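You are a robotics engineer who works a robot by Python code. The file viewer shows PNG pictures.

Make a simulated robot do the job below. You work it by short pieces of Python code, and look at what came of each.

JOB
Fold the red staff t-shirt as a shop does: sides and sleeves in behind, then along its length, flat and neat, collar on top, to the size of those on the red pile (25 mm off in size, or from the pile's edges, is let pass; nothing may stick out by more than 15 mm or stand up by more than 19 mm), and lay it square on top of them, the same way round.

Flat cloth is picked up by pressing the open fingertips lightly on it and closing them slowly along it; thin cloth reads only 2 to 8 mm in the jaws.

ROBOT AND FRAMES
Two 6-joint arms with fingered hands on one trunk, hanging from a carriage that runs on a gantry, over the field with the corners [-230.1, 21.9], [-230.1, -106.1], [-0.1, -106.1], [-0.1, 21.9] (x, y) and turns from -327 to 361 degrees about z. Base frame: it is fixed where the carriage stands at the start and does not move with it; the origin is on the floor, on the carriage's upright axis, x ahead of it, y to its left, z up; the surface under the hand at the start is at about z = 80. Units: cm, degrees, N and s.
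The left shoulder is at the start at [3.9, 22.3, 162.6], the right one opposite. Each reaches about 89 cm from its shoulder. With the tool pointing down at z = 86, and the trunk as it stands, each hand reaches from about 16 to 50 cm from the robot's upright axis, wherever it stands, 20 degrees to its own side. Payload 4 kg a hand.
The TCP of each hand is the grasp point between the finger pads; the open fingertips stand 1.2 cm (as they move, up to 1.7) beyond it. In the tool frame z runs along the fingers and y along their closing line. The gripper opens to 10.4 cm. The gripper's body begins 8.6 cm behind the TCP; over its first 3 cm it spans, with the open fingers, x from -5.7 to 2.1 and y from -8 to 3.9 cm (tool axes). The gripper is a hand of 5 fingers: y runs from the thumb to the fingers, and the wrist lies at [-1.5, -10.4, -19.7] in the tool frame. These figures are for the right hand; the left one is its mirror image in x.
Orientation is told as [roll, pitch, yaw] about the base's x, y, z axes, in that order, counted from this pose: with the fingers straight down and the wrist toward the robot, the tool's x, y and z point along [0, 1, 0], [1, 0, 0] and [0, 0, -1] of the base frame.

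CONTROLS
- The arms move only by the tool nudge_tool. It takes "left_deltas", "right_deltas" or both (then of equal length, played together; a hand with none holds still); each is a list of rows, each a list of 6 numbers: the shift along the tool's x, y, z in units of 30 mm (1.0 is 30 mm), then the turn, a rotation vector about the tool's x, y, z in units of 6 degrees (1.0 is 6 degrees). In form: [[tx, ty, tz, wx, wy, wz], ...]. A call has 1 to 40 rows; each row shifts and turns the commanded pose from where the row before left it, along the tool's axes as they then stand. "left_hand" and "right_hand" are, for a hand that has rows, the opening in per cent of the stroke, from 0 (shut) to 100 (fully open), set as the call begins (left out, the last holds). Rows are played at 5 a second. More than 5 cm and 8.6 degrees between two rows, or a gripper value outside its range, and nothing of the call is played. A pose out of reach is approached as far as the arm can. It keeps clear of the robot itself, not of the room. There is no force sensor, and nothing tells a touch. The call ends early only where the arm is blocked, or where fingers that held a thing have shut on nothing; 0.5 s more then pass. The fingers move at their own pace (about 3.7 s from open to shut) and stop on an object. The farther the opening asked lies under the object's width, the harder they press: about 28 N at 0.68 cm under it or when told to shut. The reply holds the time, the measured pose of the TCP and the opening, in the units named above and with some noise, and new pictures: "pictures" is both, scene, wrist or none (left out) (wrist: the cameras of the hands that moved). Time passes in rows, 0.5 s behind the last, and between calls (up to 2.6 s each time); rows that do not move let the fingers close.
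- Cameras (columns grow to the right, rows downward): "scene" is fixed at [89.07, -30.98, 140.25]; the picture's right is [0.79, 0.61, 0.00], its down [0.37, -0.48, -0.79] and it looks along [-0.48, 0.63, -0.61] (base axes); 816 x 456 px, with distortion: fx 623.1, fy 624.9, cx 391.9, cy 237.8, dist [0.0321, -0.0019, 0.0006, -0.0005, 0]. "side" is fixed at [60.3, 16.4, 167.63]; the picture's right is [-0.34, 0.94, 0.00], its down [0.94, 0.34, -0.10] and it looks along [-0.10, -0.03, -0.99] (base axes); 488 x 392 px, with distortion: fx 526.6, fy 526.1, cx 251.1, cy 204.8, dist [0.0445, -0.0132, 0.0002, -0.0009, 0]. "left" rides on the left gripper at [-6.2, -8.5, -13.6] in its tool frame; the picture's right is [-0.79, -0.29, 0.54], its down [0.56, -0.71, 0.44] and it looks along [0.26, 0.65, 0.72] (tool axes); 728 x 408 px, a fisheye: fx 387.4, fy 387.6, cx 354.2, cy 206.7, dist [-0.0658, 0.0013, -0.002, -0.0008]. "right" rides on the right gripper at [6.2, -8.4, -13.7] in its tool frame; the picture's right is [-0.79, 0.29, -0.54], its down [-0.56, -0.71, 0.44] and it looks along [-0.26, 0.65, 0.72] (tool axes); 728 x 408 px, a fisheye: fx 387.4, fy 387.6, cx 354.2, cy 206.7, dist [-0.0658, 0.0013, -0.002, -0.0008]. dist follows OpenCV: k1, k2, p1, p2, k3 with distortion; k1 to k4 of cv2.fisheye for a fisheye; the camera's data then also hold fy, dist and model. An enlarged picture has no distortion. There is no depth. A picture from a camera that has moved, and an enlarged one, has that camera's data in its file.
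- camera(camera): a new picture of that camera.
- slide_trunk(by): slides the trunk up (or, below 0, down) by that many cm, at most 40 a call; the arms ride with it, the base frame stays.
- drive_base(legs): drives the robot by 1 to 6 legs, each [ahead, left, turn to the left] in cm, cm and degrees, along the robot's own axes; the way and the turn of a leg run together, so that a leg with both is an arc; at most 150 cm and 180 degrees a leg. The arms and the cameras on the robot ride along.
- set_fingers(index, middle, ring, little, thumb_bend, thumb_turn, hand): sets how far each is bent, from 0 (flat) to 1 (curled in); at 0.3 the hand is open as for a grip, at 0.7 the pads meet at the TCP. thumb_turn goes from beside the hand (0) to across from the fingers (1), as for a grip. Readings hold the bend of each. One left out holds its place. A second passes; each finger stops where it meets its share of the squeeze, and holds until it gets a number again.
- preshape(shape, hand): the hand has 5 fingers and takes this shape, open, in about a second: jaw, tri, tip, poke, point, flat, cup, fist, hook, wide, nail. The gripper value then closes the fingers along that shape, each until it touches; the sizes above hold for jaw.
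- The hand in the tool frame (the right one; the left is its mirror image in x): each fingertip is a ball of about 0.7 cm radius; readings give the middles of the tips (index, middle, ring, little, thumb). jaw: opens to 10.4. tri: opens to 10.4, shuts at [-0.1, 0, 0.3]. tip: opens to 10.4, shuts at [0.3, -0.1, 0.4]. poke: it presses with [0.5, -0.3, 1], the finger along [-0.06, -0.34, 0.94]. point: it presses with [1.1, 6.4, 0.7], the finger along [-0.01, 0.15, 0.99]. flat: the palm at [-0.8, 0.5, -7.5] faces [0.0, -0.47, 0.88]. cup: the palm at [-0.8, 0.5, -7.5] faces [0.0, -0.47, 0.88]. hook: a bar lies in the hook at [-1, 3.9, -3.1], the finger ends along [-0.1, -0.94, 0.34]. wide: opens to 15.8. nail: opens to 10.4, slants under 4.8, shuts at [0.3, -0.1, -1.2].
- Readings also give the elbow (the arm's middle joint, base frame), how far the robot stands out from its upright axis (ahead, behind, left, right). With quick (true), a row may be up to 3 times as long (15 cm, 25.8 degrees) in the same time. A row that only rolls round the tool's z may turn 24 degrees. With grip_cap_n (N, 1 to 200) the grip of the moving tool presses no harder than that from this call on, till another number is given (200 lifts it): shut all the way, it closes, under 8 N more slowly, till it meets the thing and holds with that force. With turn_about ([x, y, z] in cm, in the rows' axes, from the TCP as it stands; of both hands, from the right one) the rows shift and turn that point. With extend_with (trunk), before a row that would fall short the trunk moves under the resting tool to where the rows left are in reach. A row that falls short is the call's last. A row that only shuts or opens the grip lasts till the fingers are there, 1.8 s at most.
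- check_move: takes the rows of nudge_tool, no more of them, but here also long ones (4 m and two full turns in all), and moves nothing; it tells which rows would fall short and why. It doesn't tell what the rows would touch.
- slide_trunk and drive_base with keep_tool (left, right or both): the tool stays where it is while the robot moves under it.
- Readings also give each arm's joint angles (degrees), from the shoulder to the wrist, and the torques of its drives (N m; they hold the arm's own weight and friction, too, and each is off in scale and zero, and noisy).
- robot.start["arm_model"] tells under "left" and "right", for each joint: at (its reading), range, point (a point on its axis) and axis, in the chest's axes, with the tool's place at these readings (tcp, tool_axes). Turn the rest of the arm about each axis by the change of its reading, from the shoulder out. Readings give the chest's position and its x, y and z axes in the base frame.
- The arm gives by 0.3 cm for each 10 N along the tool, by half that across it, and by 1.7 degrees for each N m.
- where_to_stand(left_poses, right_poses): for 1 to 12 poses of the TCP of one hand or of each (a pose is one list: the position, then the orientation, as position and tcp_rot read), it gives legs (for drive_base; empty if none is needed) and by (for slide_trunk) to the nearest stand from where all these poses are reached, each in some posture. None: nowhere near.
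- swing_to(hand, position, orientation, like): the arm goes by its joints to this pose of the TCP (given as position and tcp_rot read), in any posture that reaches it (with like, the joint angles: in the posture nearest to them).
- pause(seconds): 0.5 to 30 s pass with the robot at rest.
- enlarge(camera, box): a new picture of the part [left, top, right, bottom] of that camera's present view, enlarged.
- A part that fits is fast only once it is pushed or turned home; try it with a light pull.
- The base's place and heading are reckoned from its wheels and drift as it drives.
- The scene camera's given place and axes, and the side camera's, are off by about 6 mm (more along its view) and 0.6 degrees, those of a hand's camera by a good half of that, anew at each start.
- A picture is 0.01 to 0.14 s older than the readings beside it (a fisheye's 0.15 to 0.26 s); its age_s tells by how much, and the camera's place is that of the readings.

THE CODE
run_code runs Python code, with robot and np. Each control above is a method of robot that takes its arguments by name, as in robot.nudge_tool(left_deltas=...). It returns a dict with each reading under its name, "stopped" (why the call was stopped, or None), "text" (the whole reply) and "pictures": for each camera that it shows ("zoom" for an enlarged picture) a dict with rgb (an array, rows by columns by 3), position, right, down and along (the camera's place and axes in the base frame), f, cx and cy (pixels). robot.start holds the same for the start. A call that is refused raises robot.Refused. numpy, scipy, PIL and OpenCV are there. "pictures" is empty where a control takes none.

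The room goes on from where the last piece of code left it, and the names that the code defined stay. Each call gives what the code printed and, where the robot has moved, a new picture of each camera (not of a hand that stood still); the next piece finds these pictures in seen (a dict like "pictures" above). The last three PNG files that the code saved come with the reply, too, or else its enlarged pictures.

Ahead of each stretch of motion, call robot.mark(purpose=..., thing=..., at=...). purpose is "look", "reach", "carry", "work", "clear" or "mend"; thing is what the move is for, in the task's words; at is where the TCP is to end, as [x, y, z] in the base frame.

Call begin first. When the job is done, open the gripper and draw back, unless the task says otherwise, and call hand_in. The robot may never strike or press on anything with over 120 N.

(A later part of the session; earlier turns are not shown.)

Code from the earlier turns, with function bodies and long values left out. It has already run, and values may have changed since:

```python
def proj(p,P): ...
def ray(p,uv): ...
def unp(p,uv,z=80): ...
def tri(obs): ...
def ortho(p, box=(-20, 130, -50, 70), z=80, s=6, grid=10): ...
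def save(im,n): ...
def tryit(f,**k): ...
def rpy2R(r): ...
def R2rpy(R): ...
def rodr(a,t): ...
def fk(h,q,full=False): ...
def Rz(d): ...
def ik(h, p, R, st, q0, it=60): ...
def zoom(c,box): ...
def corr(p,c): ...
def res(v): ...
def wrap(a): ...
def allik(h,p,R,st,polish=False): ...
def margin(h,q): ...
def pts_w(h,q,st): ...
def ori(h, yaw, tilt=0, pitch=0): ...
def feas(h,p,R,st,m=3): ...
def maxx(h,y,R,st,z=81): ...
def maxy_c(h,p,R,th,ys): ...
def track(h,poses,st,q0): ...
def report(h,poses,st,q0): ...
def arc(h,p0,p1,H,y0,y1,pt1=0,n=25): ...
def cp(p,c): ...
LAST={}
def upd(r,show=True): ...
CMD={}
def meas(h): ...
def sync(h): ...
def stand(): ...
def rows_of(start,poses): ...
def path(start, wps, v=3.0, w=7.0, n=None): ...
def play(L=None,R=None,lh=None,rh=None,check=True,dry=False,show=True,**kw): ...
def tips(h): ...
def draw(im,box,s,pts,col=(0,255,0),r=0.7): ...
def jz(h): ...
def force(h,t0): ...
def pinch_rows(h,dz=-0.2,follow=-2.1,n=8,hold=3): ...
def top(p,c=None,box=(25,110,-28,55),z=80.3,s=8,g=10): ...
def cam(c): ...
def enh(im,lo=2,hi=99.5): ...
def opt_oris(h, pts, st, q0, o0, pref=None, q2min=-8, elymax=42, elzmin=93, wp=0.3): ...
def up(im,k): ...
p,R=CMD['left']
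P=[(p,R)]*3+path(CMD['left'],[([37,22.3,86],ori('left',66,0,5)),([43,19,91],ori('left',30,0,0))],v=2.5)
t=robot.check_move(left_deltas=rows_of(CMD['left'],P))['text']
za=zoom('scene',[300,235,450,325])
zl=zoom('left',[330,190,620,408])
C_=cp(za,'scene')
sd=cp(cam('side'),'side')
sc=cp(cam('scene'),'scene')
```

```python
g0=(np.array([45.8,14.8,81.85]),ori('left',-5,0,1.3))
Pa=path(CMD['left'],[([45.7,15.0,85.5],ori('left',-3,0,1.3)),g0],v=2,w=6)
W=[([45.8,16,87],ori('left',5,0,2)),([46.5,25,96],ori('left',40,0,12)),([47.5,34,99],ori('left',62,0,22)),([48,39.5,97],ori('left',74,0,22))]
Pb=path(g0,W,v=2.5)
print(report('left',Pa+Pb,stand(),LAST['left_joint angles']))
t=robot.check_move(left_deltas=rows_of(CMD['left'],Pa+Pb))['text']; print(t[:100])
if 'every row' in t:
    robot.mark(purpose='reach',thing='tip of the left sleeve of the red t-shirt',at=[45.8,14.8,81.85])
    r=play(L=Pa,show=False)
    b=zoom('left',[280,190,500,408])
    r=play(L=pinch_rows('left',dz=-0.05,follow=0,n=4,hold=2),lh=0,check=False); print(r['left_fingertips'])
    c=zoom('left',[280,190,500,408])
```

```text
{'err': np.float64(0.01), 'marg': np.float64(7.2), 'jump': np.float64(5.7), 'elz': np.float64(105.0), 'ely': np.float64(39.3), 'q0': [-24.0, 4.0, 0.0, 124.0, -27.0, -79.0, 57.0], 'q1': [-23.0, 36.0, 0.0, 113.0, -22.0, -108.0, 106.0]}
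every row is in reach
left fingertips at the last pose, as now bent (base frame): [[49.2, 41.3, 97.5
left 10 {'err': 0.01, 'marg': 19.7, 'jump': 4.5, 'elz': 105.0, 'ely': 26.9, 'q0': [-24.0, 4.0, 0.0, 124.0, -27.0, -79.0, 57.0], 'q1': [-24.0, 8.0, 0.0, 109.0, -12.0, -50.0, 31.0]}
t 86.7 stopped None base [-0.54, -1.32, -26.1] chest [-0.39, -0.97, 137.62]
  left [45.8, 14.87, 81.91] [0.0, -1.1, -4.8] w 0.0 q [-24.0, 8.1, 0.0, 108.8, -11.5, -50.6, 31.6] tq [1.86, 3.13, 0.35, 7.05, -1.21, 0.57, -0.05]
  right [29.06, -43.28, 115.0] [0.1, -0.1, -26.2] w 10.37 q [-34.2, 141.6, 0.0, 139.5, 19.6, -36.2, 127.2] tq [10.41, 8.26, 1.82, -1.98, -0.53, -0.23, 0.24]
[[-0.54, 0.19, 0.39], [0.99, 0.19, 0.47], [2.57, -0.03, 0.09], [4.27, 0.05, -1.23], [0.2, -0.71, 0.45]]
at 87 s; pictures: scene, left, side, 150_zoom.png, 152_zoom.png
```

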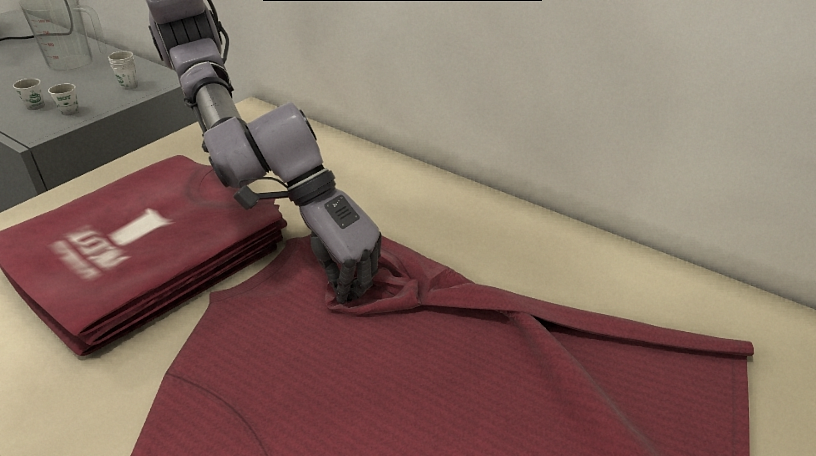

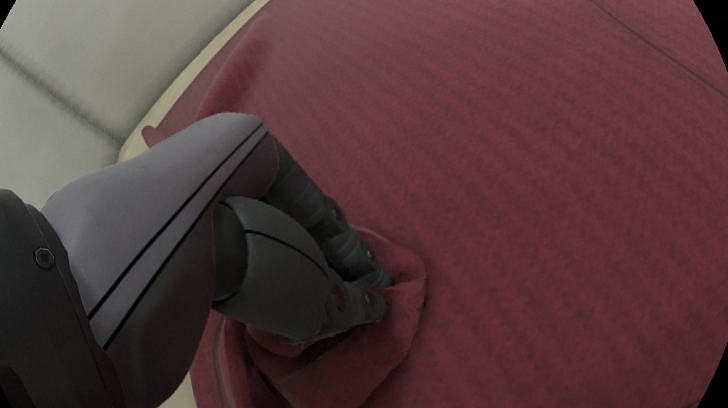

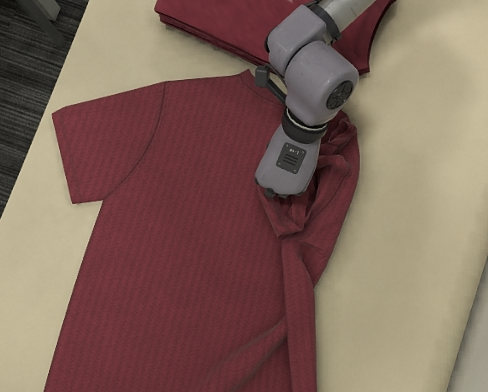

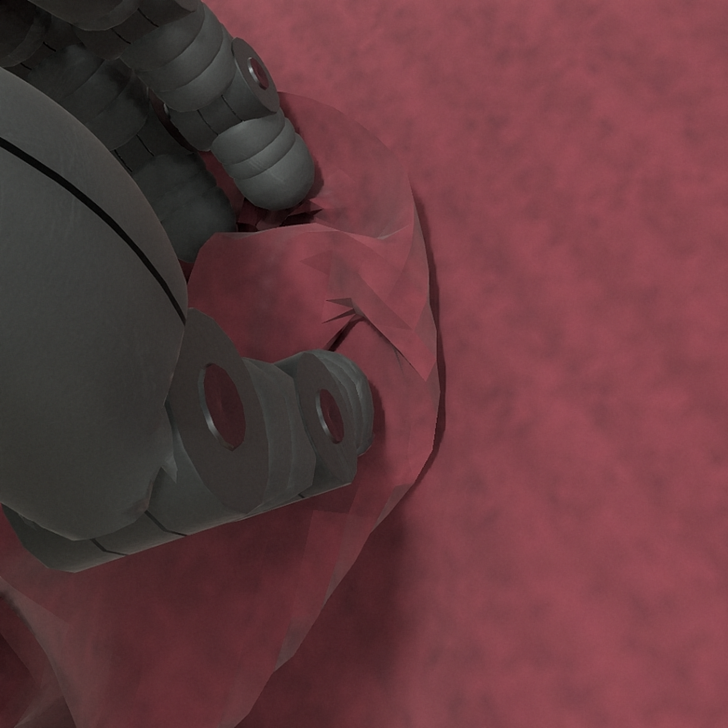

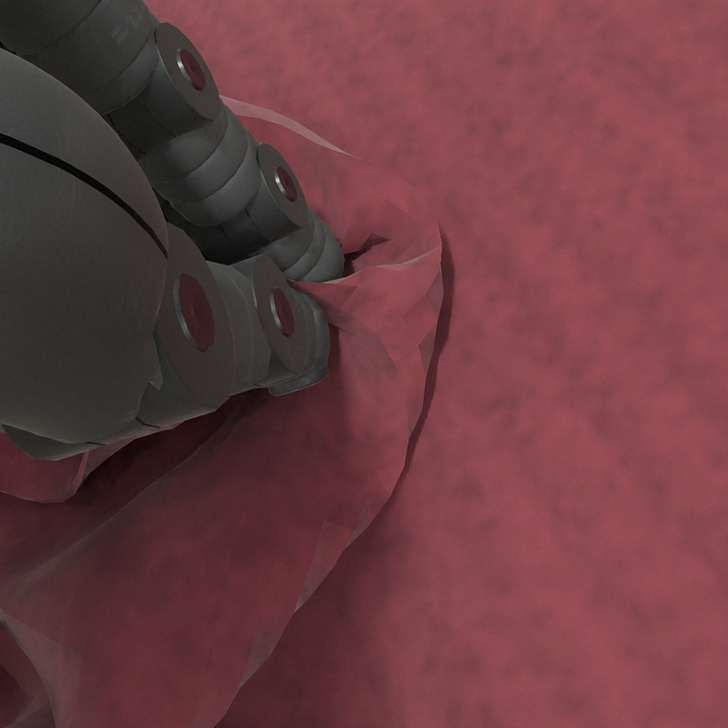

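```python
robot.mark(purpose='mend',thing='unfurl the left sleeve of the red t-shirt',at=[48,39.5,97])
r=play(L=path(CMD['left'],W,v=2.5))
za=zoom('scene',[240,80,560,330]); zl=zoom('left',[380,200,700,408])
```

```text
left 17 {'err': 0.01, 'marg': 7.2, 'jump': 5.7, 'elz': 105.3, 'ely': 39.3, 'q0': [-24.0, 8.0, 0.0, 110.0, -13.0, -52.0, 33.0], 'q1': [-23.0, 37.0, 0.0, 113.0, -22.0, -108.0, 106.0]}
t 90.6 stopped None base [-0.54, -1.33, -26.1] chest [-0.39, -0.96, 137.63]
  left [48.05, 39.59, 97.1] [-0.1, -21.8, 73.8] w 0.0 q [-23.9, 37.4, 0.0, 113.6, -21.3, -107.8, 107.1] tq [2.18, 9.96, 0.27, 5.34, -1.57, -0.29, -0.06]
  right [29.06, -43.28, 115.0] [0.1, -0.1, -26.2] w 10.37 q [-34.2, 141.6, 0.0, 139.5, 19.6, -36.2, 127.2] tq [10.27, 8.65, 1.79, -2.02, -0.55, -0.24, 0.25]
at 91 s; pictures: scene, left, side, 155_zoom.png, 156_zoom.png
```

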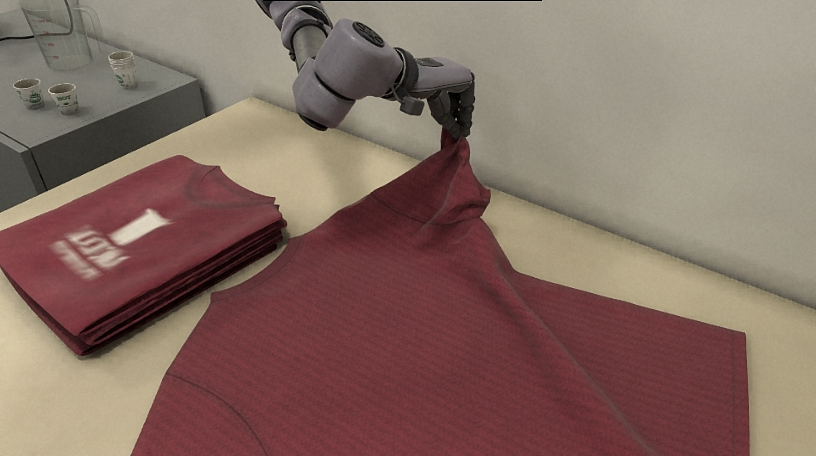

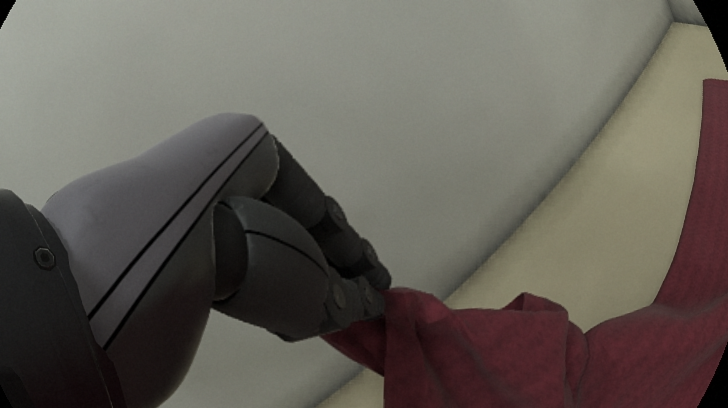

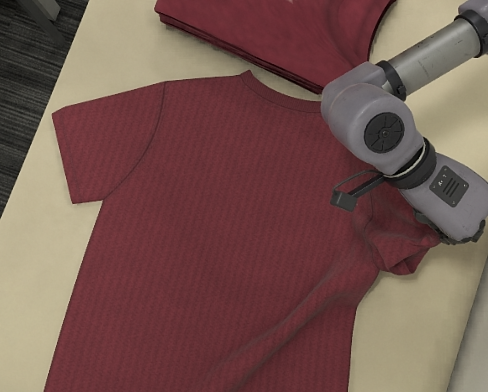

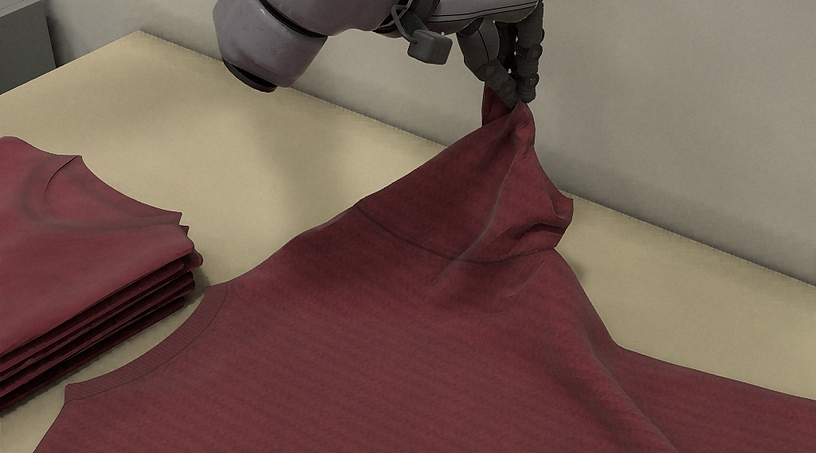

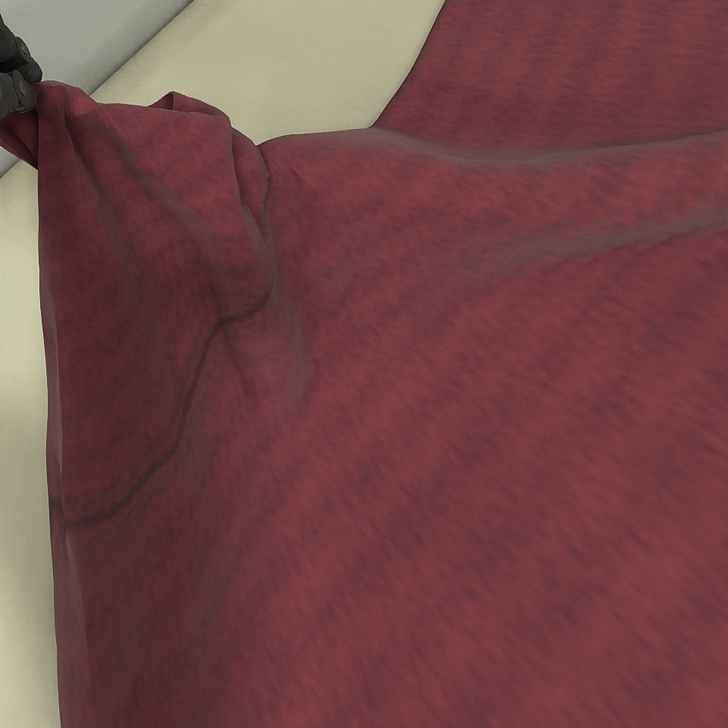

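```python
C_=cp(za,'scene')
T_,e=tri([(C_,(357,204)),(zl,(50,503))]); A_,e2=tri([(C_,(555,248)),(zl,(260,146))]); pp=tips('left')[[0,1,4]].mean(0)
N_=unp(C_,[(229,281),(207,288),(66,385)],80.3)
print(T_.round(1),e,A_.round(1),e2,pp.round(1),N_.round(1))
print('T-pinch',np.linalg.norm(T_-pp),'A-pinch',np.linalg.norm(A_-pp),'neck-T',np.linalg.norm(T_-N_[0]))
print('hem corner',unp(cp(cam('scene'),'scene'),[(745,333)],80.2).round(1))
```

```text
[37.9 31.  86.3] [0.04100364434643158, 0.041003644346430355] [55.  35.  86.8] [0.03804768975366689, 0.03804768975365856] [47.9 39.7 96.7] [[30.8 21.9 80.3]
 [30.  20.  80.3]
 [30.   4.7 80.3]]
T-pinch 16.858674535653904 A-pinch 13.042165255800878 neck-T 13.000083898213132
hem corner [[91.1 41.8 80.2]]
at 91 s; pictures: none, as the robot has not moved
```

```python
W=[([47,34,95.8],ori('left',55,0,17)),([46,27,95.3],ori('left',25,0,10)),([45,18,92.8],ori('left',-15,0,3)),([45,12,88.5],ori('left',-42,0,0)),([45.3,9,84.3],ori('left',-55,0,0))]
P=path(CMD['left'],W,v=2.2,w=7)
print(len(P),report('left',P,stand(),LAST['left_joint angles']))
t=robot.check_move(left_deltas=rows_of(CMD['left'],P))['text']; print(t[:200])
rep=report('left',P,stand(),LAST['left_joint angles'])
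if 'every row' in t and rep['ely']<43.5:
    robot.mark(purpose='work',thing='fold the left side and sleeve of the red t-shirt in',at=[45.3,9,84.3])
    r=play(L=P)
    save(np.hstack([top(cam('scene'),'scene'),top(cam('side'),'side')]),'a.png')
    save(zoom('scene',[240,190,540,360])['rgb'],'b.png')
```

```text
23 {'err': np.float64(0.0), 'marg': np.float64(8.7), 'jump': np.float64(9.9), 'elz': np.float64(105.5), 'ely': np.float64(41.1), 'q0': [-24.0, 36.0, 0.0, 114.0, -23.0, -106.0, 105.0], 'q1': [-19.0, 17.0, 0.0, 115.0, 31.0, -61.0, -25.0]}
every row is in reach
left fingertips at the last pose, as now bent (base frame): [[44.9, 8.6, 84.0], [46.2, 9.5, 84.0], [47.4, 10.6, 84.3], [48.9, 11.5, 85.6], [45.1, 9.7, 84.1]]
left 23 {'err': 0.0, 'marg': 8.7, 'jump': 9.9, 'elz': 105.5, 'ely': 41.1, 'q0': [-24.0, 36.0, 0.0, 114.0, -23.0, -106.0, 105.0], 'q1': [-19.0, 17.0, 0.0, 115.0, 31.0, -61.0, -25.0]}
t 96.1 stopped None base [-0.54, -1.32, -26.1] chest [-0.4, -0.96, 137.62]
  left [45.21, 9.06, 84.39] [-0.2, 0.2, -54.9] w 0.0 q [-18.7, 17.5, 0.0, 115.4, 31.1, -61.6, -24.3] tq [4.29, 4.91, 0.3, 6.93, -0.61, 0.71, -0.02]
  right [29.05, -43.27, 114.99] [0.1, -0.1, -26.2] w 10.37 q [-34.2, 141.6, 0.0, 139.5, 19.6, -36.2, 127.2] tq [10.52, 7.76, 1.81, -2.15, -0.55, -0.19, 0.23]
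at 97 s; pictures: scene, left, side, a.png, b.png
```

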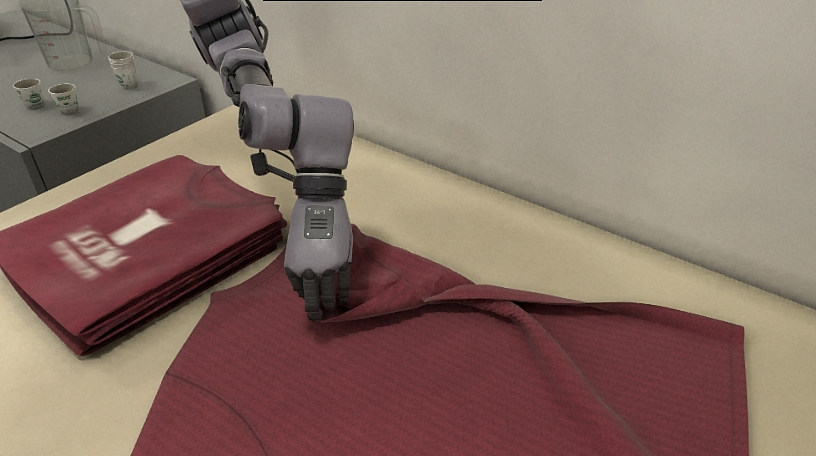

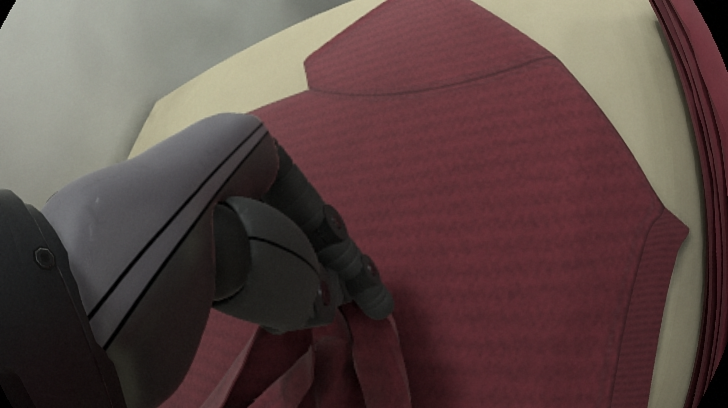

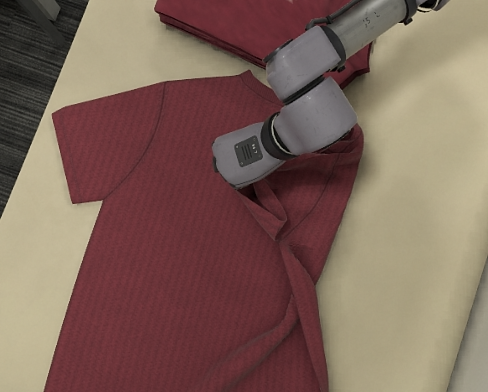

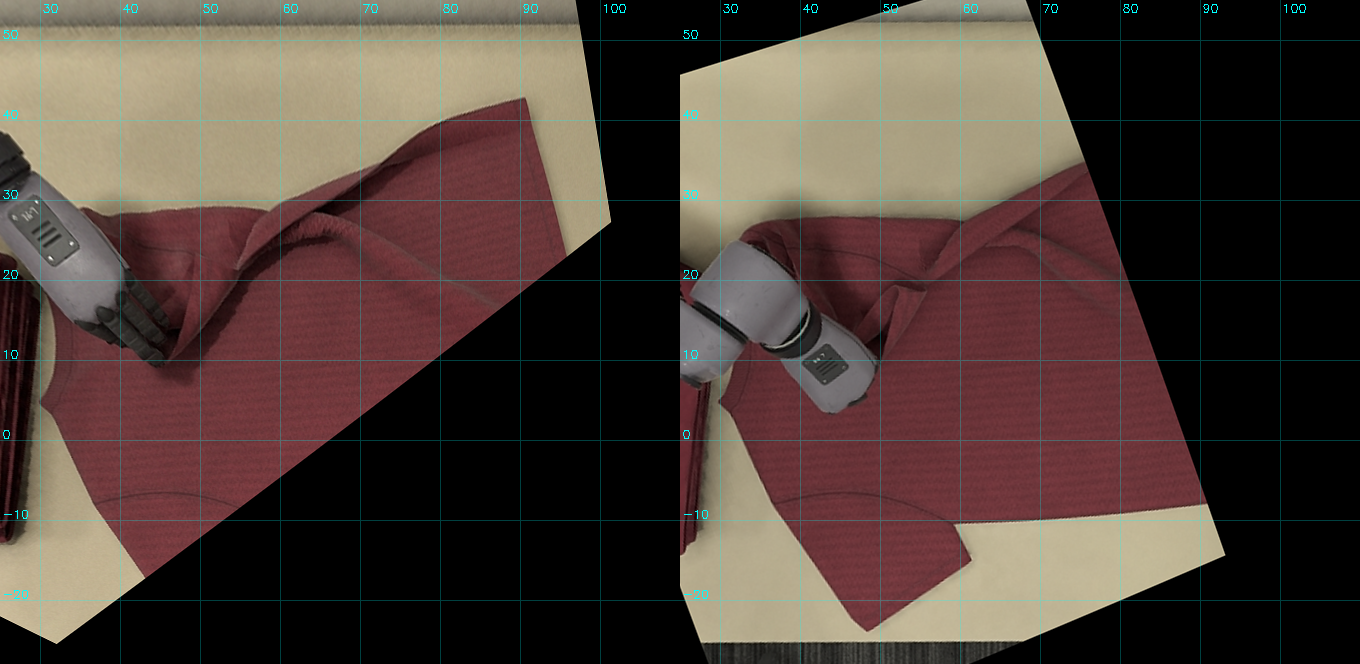

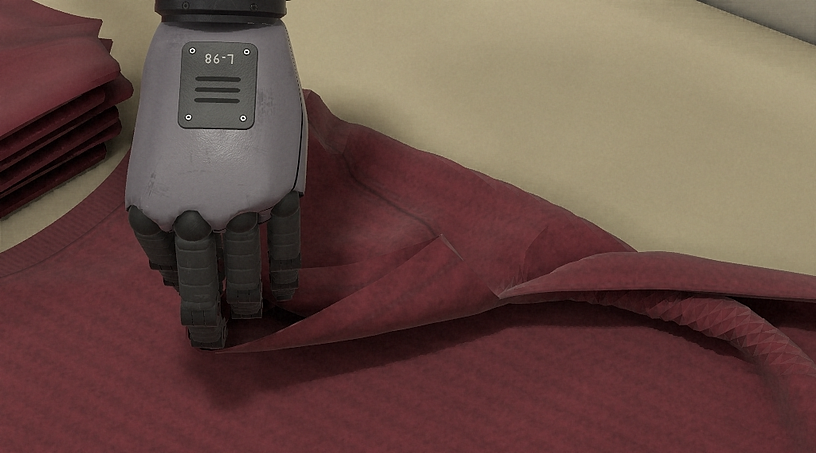

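```python
P=path(CMD['left'],[([46.4,6.0,82.4],ori('left',-58,0,0))],v=1.0)
robot.mark(purpose='work',thing='lay the left sleeve of the red t-shirt down',at=[46.4,6,82.4])
r=play(L=P); print(r['left_fingertips'])
sd=cp(cam('side'),'side'); save(top(sd,box=(25,75,-10,40),s=14,g=5),'a.png')
save(enh(zoom('left',[200,250,560,408])['rgb']),'b.png')
```

```text
left 7 {'err': 0.01, 'marg': 29.3, 'jump': 1.4, 'elz': 104.1, 'ely': 29.5, 'q0': [-18.0, 17.0, 0.0, 115.0, 31.0, -62.0, -25.0], 'q1': [-13.0, 11.0, 0.0, 109.0, 30.0, -63.0, -32.0]}
t 98.4 stopped None base [-0.54, -1.32, -26.1] chest [-0.4, -0.96, 137.62]
  left [46.38, 6.11, 82.46] [-0.1, 0.2, -57.8] w 0.0 q [-13.2, 11.7, 0.0, 109.2, 29.7, -63.4, -31.3] tq [5.5, 3.05, 0.29, 7.65, -0.59, 0.57, -0.05]
  right [29.05, -43.28, 115.0] [0.1, -0.1, -26.2] w 10.37 q [-34.2, 141.6, 0.0, 139.5, 19.6, -36.2, 127.2] tq [10.64, 7.82, 1.79, -2.12, -0.56, -0.23, 0.22]
[[-0.47, -1.18, -0.21], [1.0, 1.26, 0.85], [2.57, -0.03, 0.09], [4.27, 0.05, -1.23], [0.82, 0.78, -0.2]]
at 99 s; pictures: scene, left, side, a.png, b.png
```

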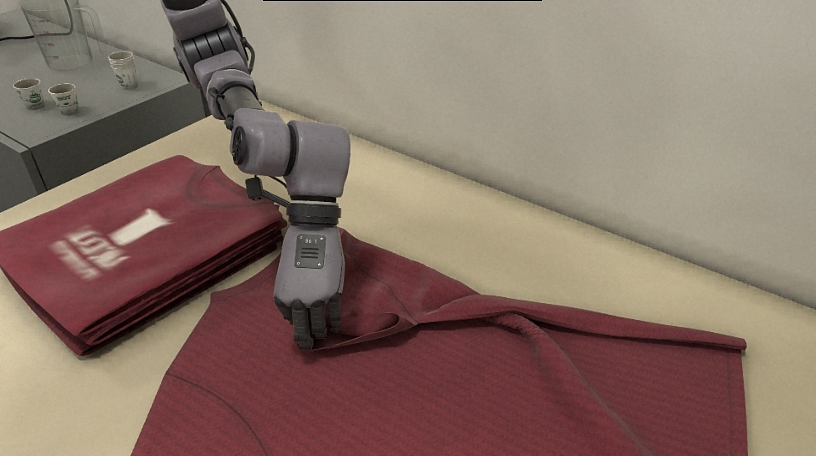

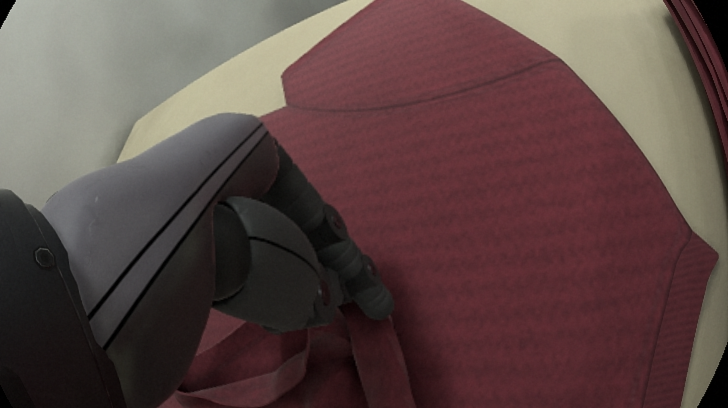

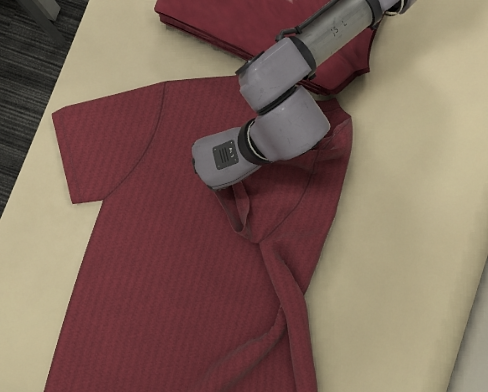

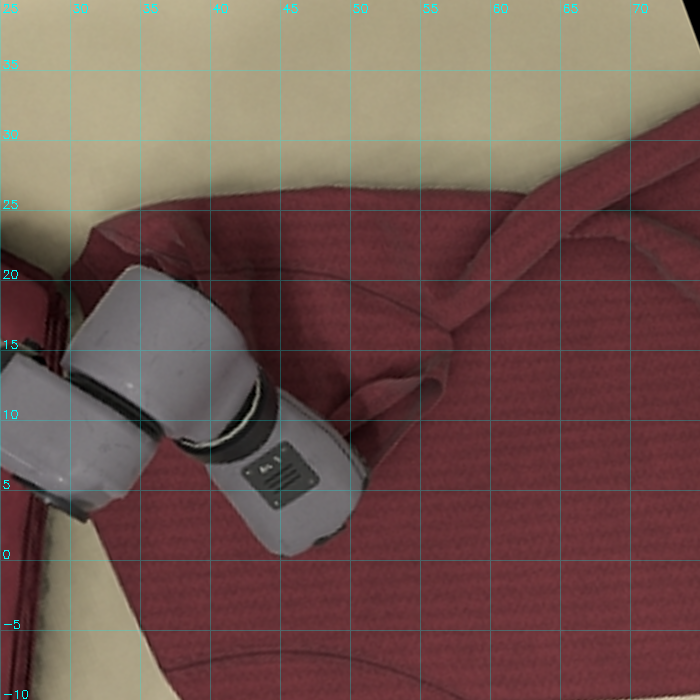

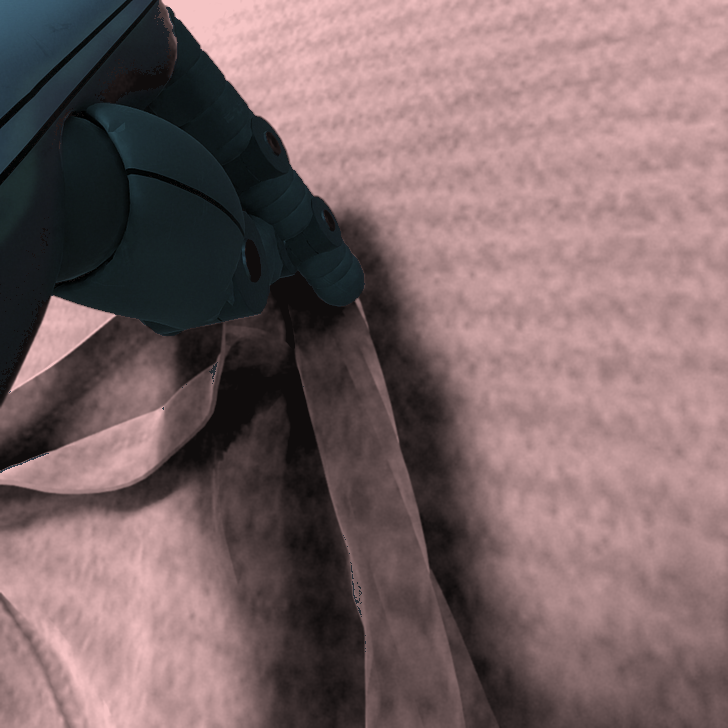

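```python
p,R=CMD['left']
P=[(p+[0,0,0.05*(i+1)],R) for i in range(6)]
P+=path(P[-1],[([46.6,5.4,86.5],ori('left',-58)),([50,0,97],ori('left',-50))],v=2.6)
t=robot.check_move(left_deltas=rows_of(CMD['left'],P))['text']; print(t[:100])
robot.mark(purpose='clear',thing='left sleeve of the red t-shirt',at=[50,0,97])
r=play(L=P,lh=36,grip_cap_n=9); print(r['left_fingertips'])
save(np.hstack([top(cam('scene'),'scene'),top(cam('side'),'side')]),'a.png')
save(zoom('scene',[200,190,500,360])['rgb'],'b.png')
```

```text
every row is in reach
left fingertips at the last pose, as now bent (base frame): [[49.0, 0.8, 97.3]
left 15 {'err': 0.01, 'marg': 20.8, 'jump': 4.0, 'elz': 103.2, 'ely': 25.7, 'q0': [-13.0, 12.0, 0.0, 109.0, 30.0, -63.0, -32.0], 'q1': [1.0, 1.0, 0.0, 123.0, 15.0, -89.0, -19.0]}
t 103.4 stopped None base [-0.54, -1.32, -26.1] chest [-0.39, -0.98, 137.62]
  left [50.07, 0.05, 97.12] [0.1, 0.0, -50.0] w 3.81 q [1.1, 1.1, 0.0, 123.0, 14.9, -89.3, -19.0] tq [8.57, 0.77, 0.31, 6.63, -0.61, 0.65, -0.07]
  right [29.06, -43.3, 115.0] [0.1, -0.1, -26.2] w 10.37 q [-34.2, 141.6, 0.0, 139.6, 19.5, -36.3, 127.2] tq [10.65, 7.71, 1.87, -2.15, -0.49, -0.16, 0.17]
[[-0.85, 2.58, 0.3], [1.01, 2.69, 0.42], [2.8, 2.57, 0.07], [4.92, 2.7, -1.16], [-0.06, -2.7, 0.37]]
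at 103 s; pictures: scene, left, side, a.png, b.png
```

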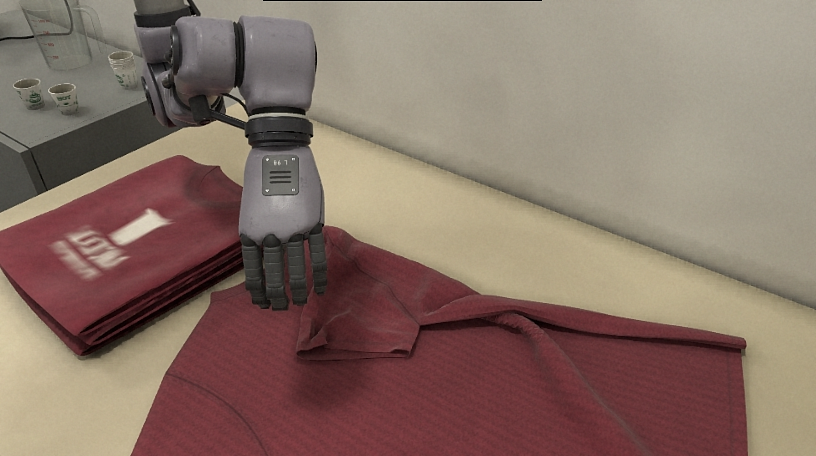

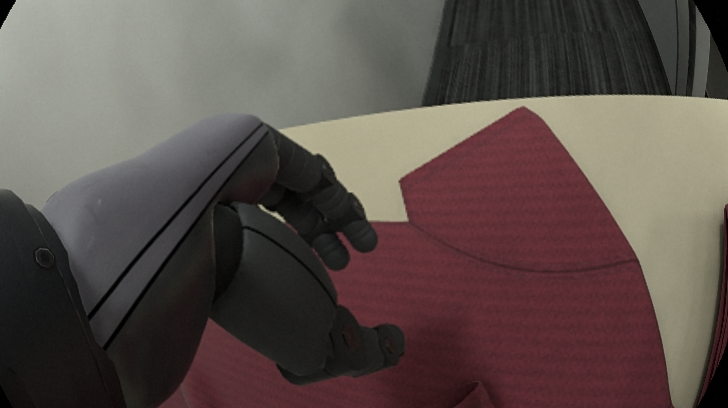

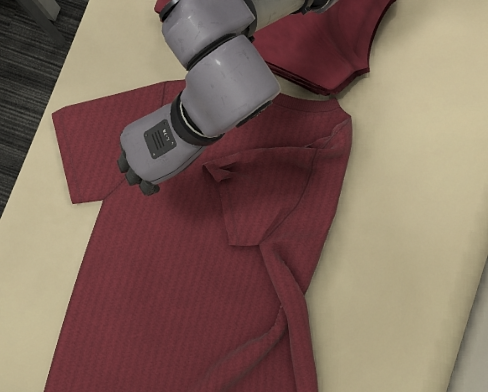

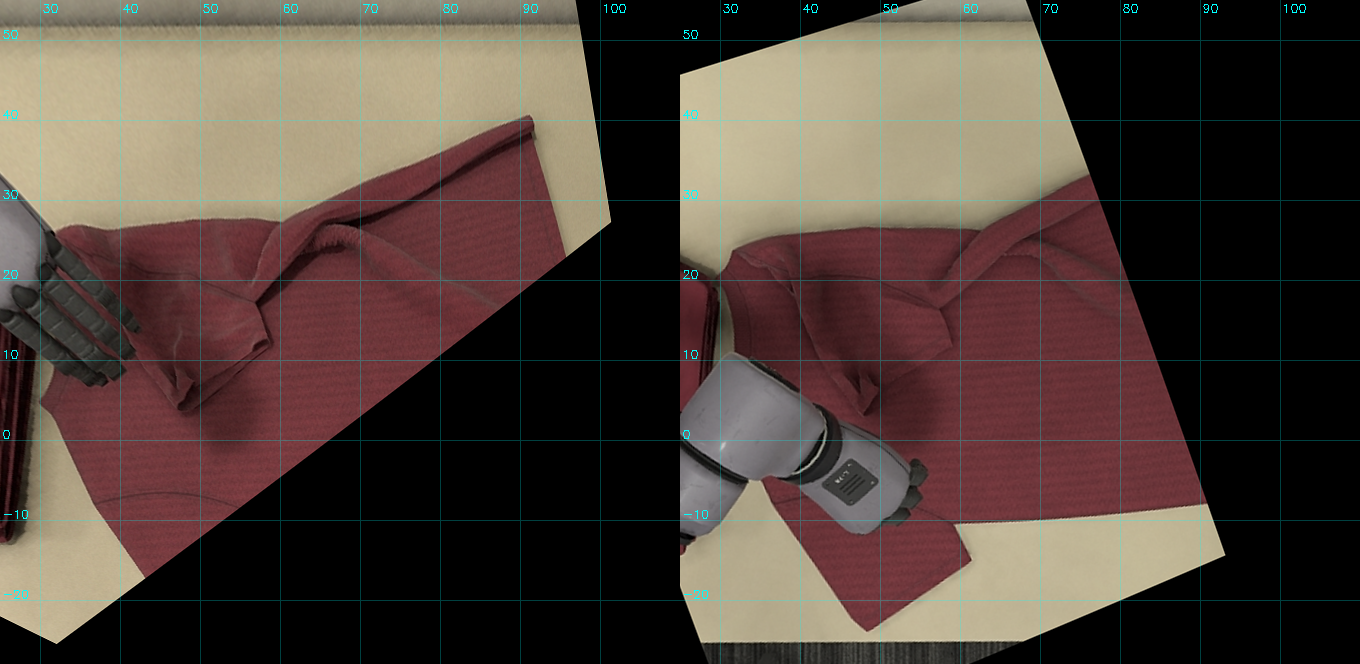

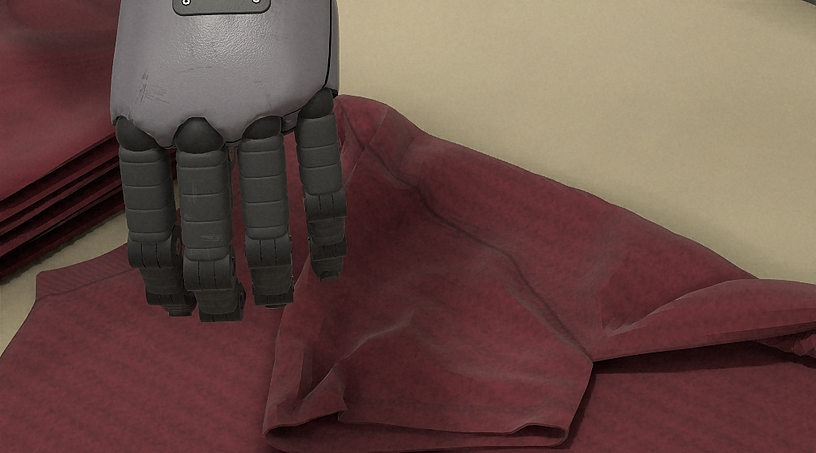

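```python
sd=cp(cam('side'),'side')
zz=zoom('side',[230,70,380,260]); save(up(enh(zz['rgb']),2),'a.png')
def Rarc(y0,y1,pt1):
    W=[([47.5,-17,90],ori('right',y0)),([46.5,-8,95.5],ori('right',y0+(y1-y0)*.25,0,pt1*.2)),([46,1,96],ori('right',y0+(y1-y0)*.5,0,pt1*.5)),([45.5,11,93],ori('right',y0+(y1-y0)*.8,0,pt1*.8)),([45.5,21,83],ori('right',y1,0,pt1))]
    g=(np.array([48.6,-21.3,81.2]),ori('right',y0)); return [g]+path(g,W)
for zs in (137.6,):
  for yc,th in ((13,0),(13,10),(17,0),(17,5),(17,10),(13,20)):
    st=(-0.2,yc,th,zs)
    for y0,y1,pt in ((34,60,10),(34,85,15),(34,40,0)):
        P=Rarc(y0,y1,pt)
        for q in allik('right',*P[0],st):
            if q[1]>80: continue
            qs,es=track('right',P,st,q)
            if es.max()<0.3: print(yc,th,(y0,y1,pt),'q2min',qs[:,1].min().round(0),'marg',round(min(margin('right',x) for x in qs),1),qs[0].round(0),qs[-1].round(0))
print('shoulders')
for yc,th in ((13,0),(13,3)):
    st=(-0.2,yc,th,137.6)
    for h,p,yws in (('left',[38,20.5,81.5],(0,-20,-40)),('right',[38,5.5,81.5],(0,25,45))):
        for yw in yws:
            print(th,h,yw,[q.round(0).tolist() for q in allik(h,p,ori(h,yw),st) if q[1]<80])
```

```text
13 0 (34, 60, 10) q2min -17.0 marg 6.5 [   7.   29.    0.   65. -118.   53.  119.] [   5.  -17.    0.   73. -151.   57.  107.]
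13 0 (34, 85, 15) q2min -12.0 marg 11.0 [   7.   29.    0.   65. -118.   53.  119.] [  16.  -12.    0.   56. -137.   71.   84.]
13 10 (34, 60, 10) q2min -8.0 marg 13.9 [  -7.   40.    0.   71. -105.   43.  124.] [   2.   -8.    0.   80. -146.   55.  115.]
13 10 (34, 85, 15) q2min -16.0 marg 7.3 [ -8.  33.   0.  93.  50. -50. -30.] [ 10. -16.   0.  83.  35. -79. -77.]
13 10 (34, 85, 15) q2min -4.0 marg 19.0 [  -7.   40.    0.   71. -105.   43.  124.] [  11.   -4.    0.   66. -130.   69.   89.]
17 0 (34, 60, 10) q2min -12.0 marg 11.2 [   9.   32.    0.   59. -112.   53.  113.] [   5.  -12.    0.   75. -147.   60.  106.]
17 0 (34, 85, 15) q2min -19.0 marg 3.6 [  7.  25.   0.  81.  49. -61. -44.] [ 14. -19.   0.  76.  33. -83. -84.]
17 0 (34, 85, 15) q2min -8.0 marg 15.1 [   9.   32.    0.   59. -112.   53.  113.] [  15.   -8.    0.   59. -134.   73.   83.]
17 5 (34, 60, 10) q2min -8.0 marg 15.5 [   2.   37.    0.   63. -104.   48.  115.] [   3.   -8.    0.   79. -144.   58.  110.]
17 5 (34, 85, 15) q2min -15.0 marg 7.8 [ -1.  31.   0.  86.  54. -55. -39.] [ 11. -15.   0.  81.  36. -82. -80.]
17 5 (34, 85, 15) q2min -4.0 marg 19.2 [   2.   37.    0.   63. -104.   48.  115.] [  12.   -4.    0.   64. -130.   72.   86.]
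17 10 (34, 60, 10) q2min -20.0 marg 3.4 [ -9.  38.   0.  89.  58. -48. -34.] [ -0. -20.   0.  95.  19. -66. -59.]
17 10 (34, 60, 10) q2min -3.0 marg 17.4 [ -6.  42.   0.  65. -96.  43. 116.] [   0.   -3.    0.   82. -141.   56.  115.]
17 10 (34, 85, 15) q2min -11.0 marg 12.4 [ -9.  38.   0.  89.  58. -48. -34.] [  8. -11.   0.  87.  40. -81. -76.]
17 10 (34, 85, 15) q2min 1.0 marg 23.5 [ -6.  42.   0.  65. -96.  43. 116.] [   9.    1.    0.   68. -126.   71.   89.]
13 20 (34, 60, 10) q2min -17.0 marg 6.4 [-27.  47.   0.  97.  54. -32. -15.] [ -3. -17.   0.  98.  18. -61. -50.]
13 20 (34, 85, 15) q2min -6.0 marg 14.1 [-27.  47.   0.  97.  54. -32. -15.] [  3.  -6.   0.  93.  42. -75. -69.]
13 20 (34, 85, 15) q2min 5.0 marg 3.1 [-24.  50.   0.  75. -86.  28. 123.] [   5.    5.    0.   73. -122.   64.   95.]
shoulders
0 left 0 []
0 left -20 []
0 left -40 [[-11.0, -2.0, 0.0, 98.0, -155.0, 60.0, 131.0]]
0 right 0 []
0 right 25 []
0 right 45 [[-10.0, -1.0, 0.0, 96.0, -152.0, 62.0, 126.0]]
3 left 0 []
3 left -20 []
3 left -40 [[-10.0, -5.0, 0.0, 96.0, -157.0, 61.0, 128.0]]
3 right 0 []
3 right 25 []
3 right 45 [[-12.0, -21.0, 0.0, 106.0, 8.0, -68.0, -52.0], [-11.0, 1.0, 0.0, 98.0, -151.0, 60.0, 130.0]]
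at 103 s; pictures: a.png
```

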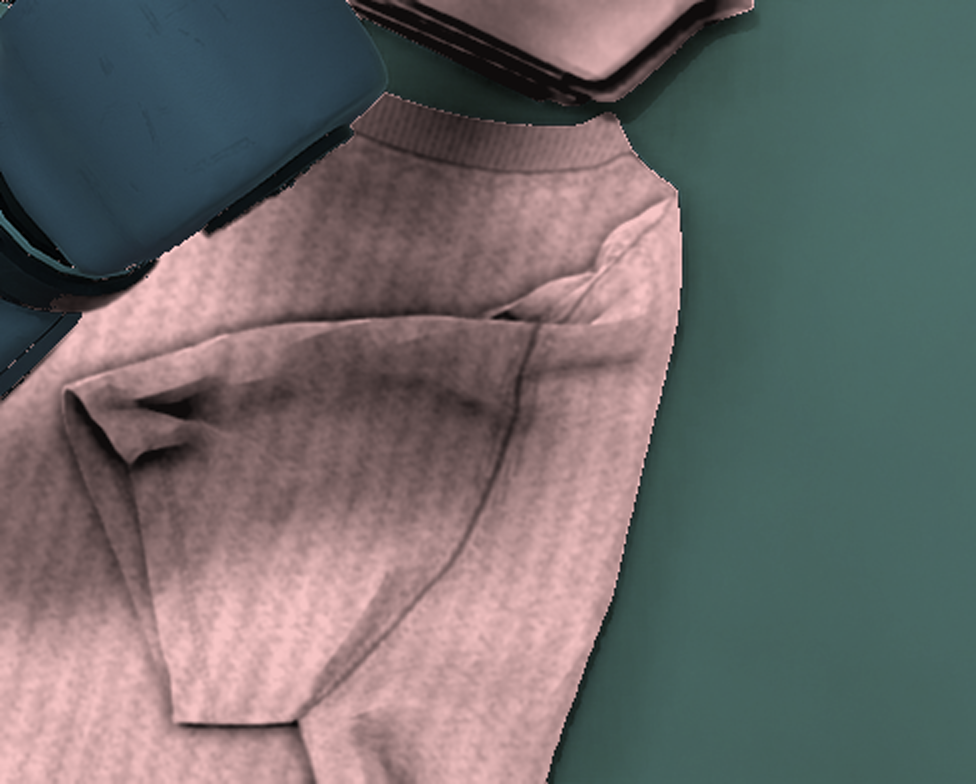

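```python
Lc=cam('left'); print('tip,cuff,armpit,T',unp(Lc,[(523,107),(400,181),(409,221),(638,261),(540,117)],80.2)[:,:2].round(1).tolist())
for yw in (-95,-105,-115,-130):
    g0=(np.array([48.9,-20.3,81.2]),ori('left',yw))
    Pa=path(CMD['left'],[([49.5,-15,88],ori('left',yw+12)),([48.9,-20.3,84],ori('left',yw)),g0],v=3)
    print(yw,report('left',Pa,stand(),LAST['left_joint angles']))
    print(robot.check_move(left_deltas=rows_of(CMD['left'],Pa))['text'][:150])
```

```text
tip,cuff,armpit,T [[48.2, -23.2], [60.9, -14.4], [58.6, -10.0], [36.3, -7.4], [46.3, -21.7]]
-95 {'err': np.float64(0.0), 'marg': np.float64(7.0), 'jump': np.float64(7.8), 'elz': np.float64(103.3), 'ely': np.float64(15.3), 'q0': [2.0, -0.0, 0.0, 122.0, 15.0, -89.0, -21.0], 'q1': [22.0, -15.0, 0.0, 66.0, 20.0, -73.0, -68.0]}
left hand would fall short: row 7, 8, 9 (row 7: the arm would meet the robot's body; short by 2.7 cm and 5.0 degrees; another posture of the arm reach
-105 {'err': np.float64(0.0), 'marg': np.float64(8.3), 'jump': np.float64(8.0), 'elz': np.float64(103.3), 'ely': np.float64(15.5), 'q0': [2.0, -0.0, 0.0, 122.0, 15.0, -89.0, -21.0], 'q1': [26.0, -14.0, 0.0, 61.0, 24.0, -77.0, -77.0]}
left hand would fall short: row 8, 9, 10 (row 8: the arm would meet the robot's body; short by 0.5 cm and 1.0 degrees; another posture of the arm reac
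-115 {'err': np.float64(0.02), 'marg': np.float64(9.1), 'jump': np.float64(9.2), 'elz': np.float64(103.3), 'ely': np.float64(15.8), 'q0': [2.0, 1.0, 0.0, 122.0, 16.0, -89.0, -21.0], 'q1': [30.0, -13.0, 0.0, 54.0, 26.0, -81.0, -86.0]}
every row is in reach
left fingertips at the last pose, as now bent (base frame): [[47.1, -22.2, 81.0], [48.7, -23.0, 80.9], [50.4, -23.7, 81.3], [52.
-130 {'err': np.float64(0.01), 'marg': np.float64(9.5), 'jump': np.float64(11.9), 'elz': np.float64(103.3), 'ely': np.float64(16.2), 'q0': [1.0, 1.0, 0.0, 122.0, 16.0, -90.0, -21.0], 'q1': [39.0, -13.0, 0.0, 40.0, 27.0, -84.0, -100.0]}
every row is in reach
left fingertips at the last pose, as now bent (base frame): [[46.6, -21.7, 81.0], [48.0, -22.8, 80.9], [49.4, -24.0, 81.3], [50.
at 103 s; pictures: scene, side
```

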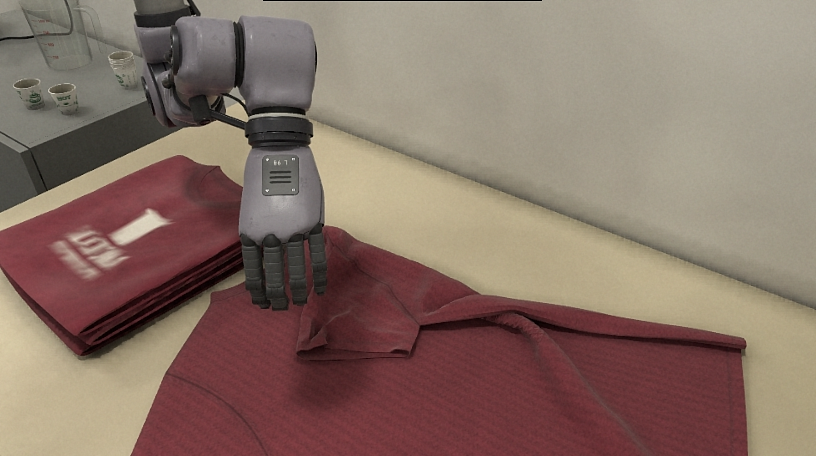

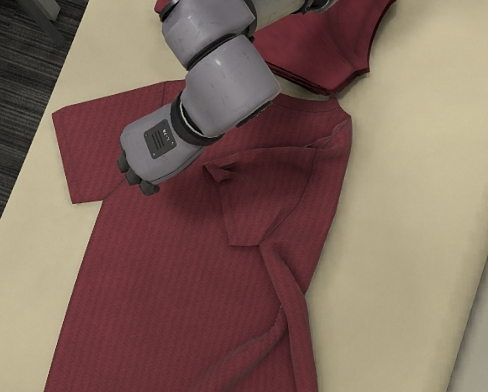

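```python
g0=(np.array([48.6,-20.8,81.2]),ori('left',-130,0,1.3))
Pa=path(CMD['left'],[([49.8,-13,90],ori('left',-105)),([48.8,-20.2,84.5],ori('left',-128)),([48.6,-20.8,83],g0[1])],v=3,w=7.5)
q0=track('left',Pa+[g0],stand(),LAST['left_joint angles'])[0][-1]; print(q0.round(0))
pts=[[48.5,-17,87],[47.8,-10,93],[47,0,95],[46.6,9,92.5],[46.5,15,88],[46.8,19,83]]
oo=opt_oris('left',pts,stand(),q0,[-130,0,0],pref=[[-125,0,0],[-115,0,5],[-110,0,10],[-105,0,15],[-100,0,15],[-100,0,15]],q2min=-11)
RARC=[(p,ori('left',*o)) for p,o in zip(pts,oo)]
Pb=path(g0,RARC,v=2.6); print(len(Pa),len(Pb))
t=robot.check_move(left_deltas=rows_of(CMD['left'],Pa+[g0]+Pb))['text']; print(t[:200])
if 'every row' in t:
    robot.mark(purpose='reach',thing='tip of the right sleeve of the red t-shirt',at=[48.6,-20.8,81.2])
    r=play(L=Pa,lh=24)
    box=(38,62,-30,-8); save(draw(ortho(cam('left'),box,80.3,32,2),box,32,tips('left')),'a.png')
```

```text
[  39.  -13.    0.   39.   28.  -83. -100.]
[48.5, -17, 87] [-129.   -2.    2.] [  30.  -11.    0.   65.   29. -101.  -91.] [ 28.   3. 110.] 0.0
[47.8, -10, 93] [-117.    4.    7.] [  16.   -1.    0.   98.   45. -106.  -76.] [ 24.  11. 105.] 0.01
[47, 0, 95] [-115.    1.    6.] [   8.   17.    0.  111.   63. -104.  -66.] [ 24.  23. 105.] 0.0
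[46.6, 9, 92.5] [-111.   -1.    8.] [ -2.  36.   0. 109.  80. -89. -68.] [ 24.  35. 110.] 0.0
[46.5, 15, 88] [-106.   -2.   10.] [ -8.  44.   0. 101.  89. -78. -77.] [ 23.  39. 113.] 0.0
[46.8, 19, 83] [-103.   -1.   11.] [ -9.  44.   0.  89.  93. -75. -88.] [ 23.  39. 113.] 0.0
14 23
every row is in reach
left fingertips at the last pose, as now bent (base frame): [[45.5, 16.8, 83.3], [47.3, 16.3, 83.1], [49.0, 16.0, 83.5], [51.1, 15.7, 84.6], [47.4, 21.7, 82.3]]
left 14 {'err': 0.01, 'marg': 9.5, 'jump': 11.5, 'elz': 103.3, 'ely': 16.0, 'q0': [2.0, 1.0, 0.0, 122.0, 16.0, -90.0, -21.0], 'q1': [37.0, -13.0, 0.0, 46.0, 28.0, -88.0, -98.0]}
t 106.7 stopped None base [-0.54, -1.32, -26.1] chest [-0.41, -0.96, 137.62]
  left [48.64, -20.75, 83.1] [-0.1, -1.4, -130.1] w 2.4 q [36.9, -13.1, 0.0, 46.3, 27.8, -88.3, -97.5] tq [17.76, -3.79, 0.34, 6.15, 0.02, -0.05, -0.02]
  right [29.03, -43.27, 114.99] [0.1, -0.1, -26.2] w 10.37 q [-34.2, 141.6, 0.0, 139.6, 19.5, -36.3, 127.2] tq [10.74, 7.87, 1.72, -2.09, -0.59, -0.24, 0.21]
at 107 s; pictures: scene, left, side, a.png
```

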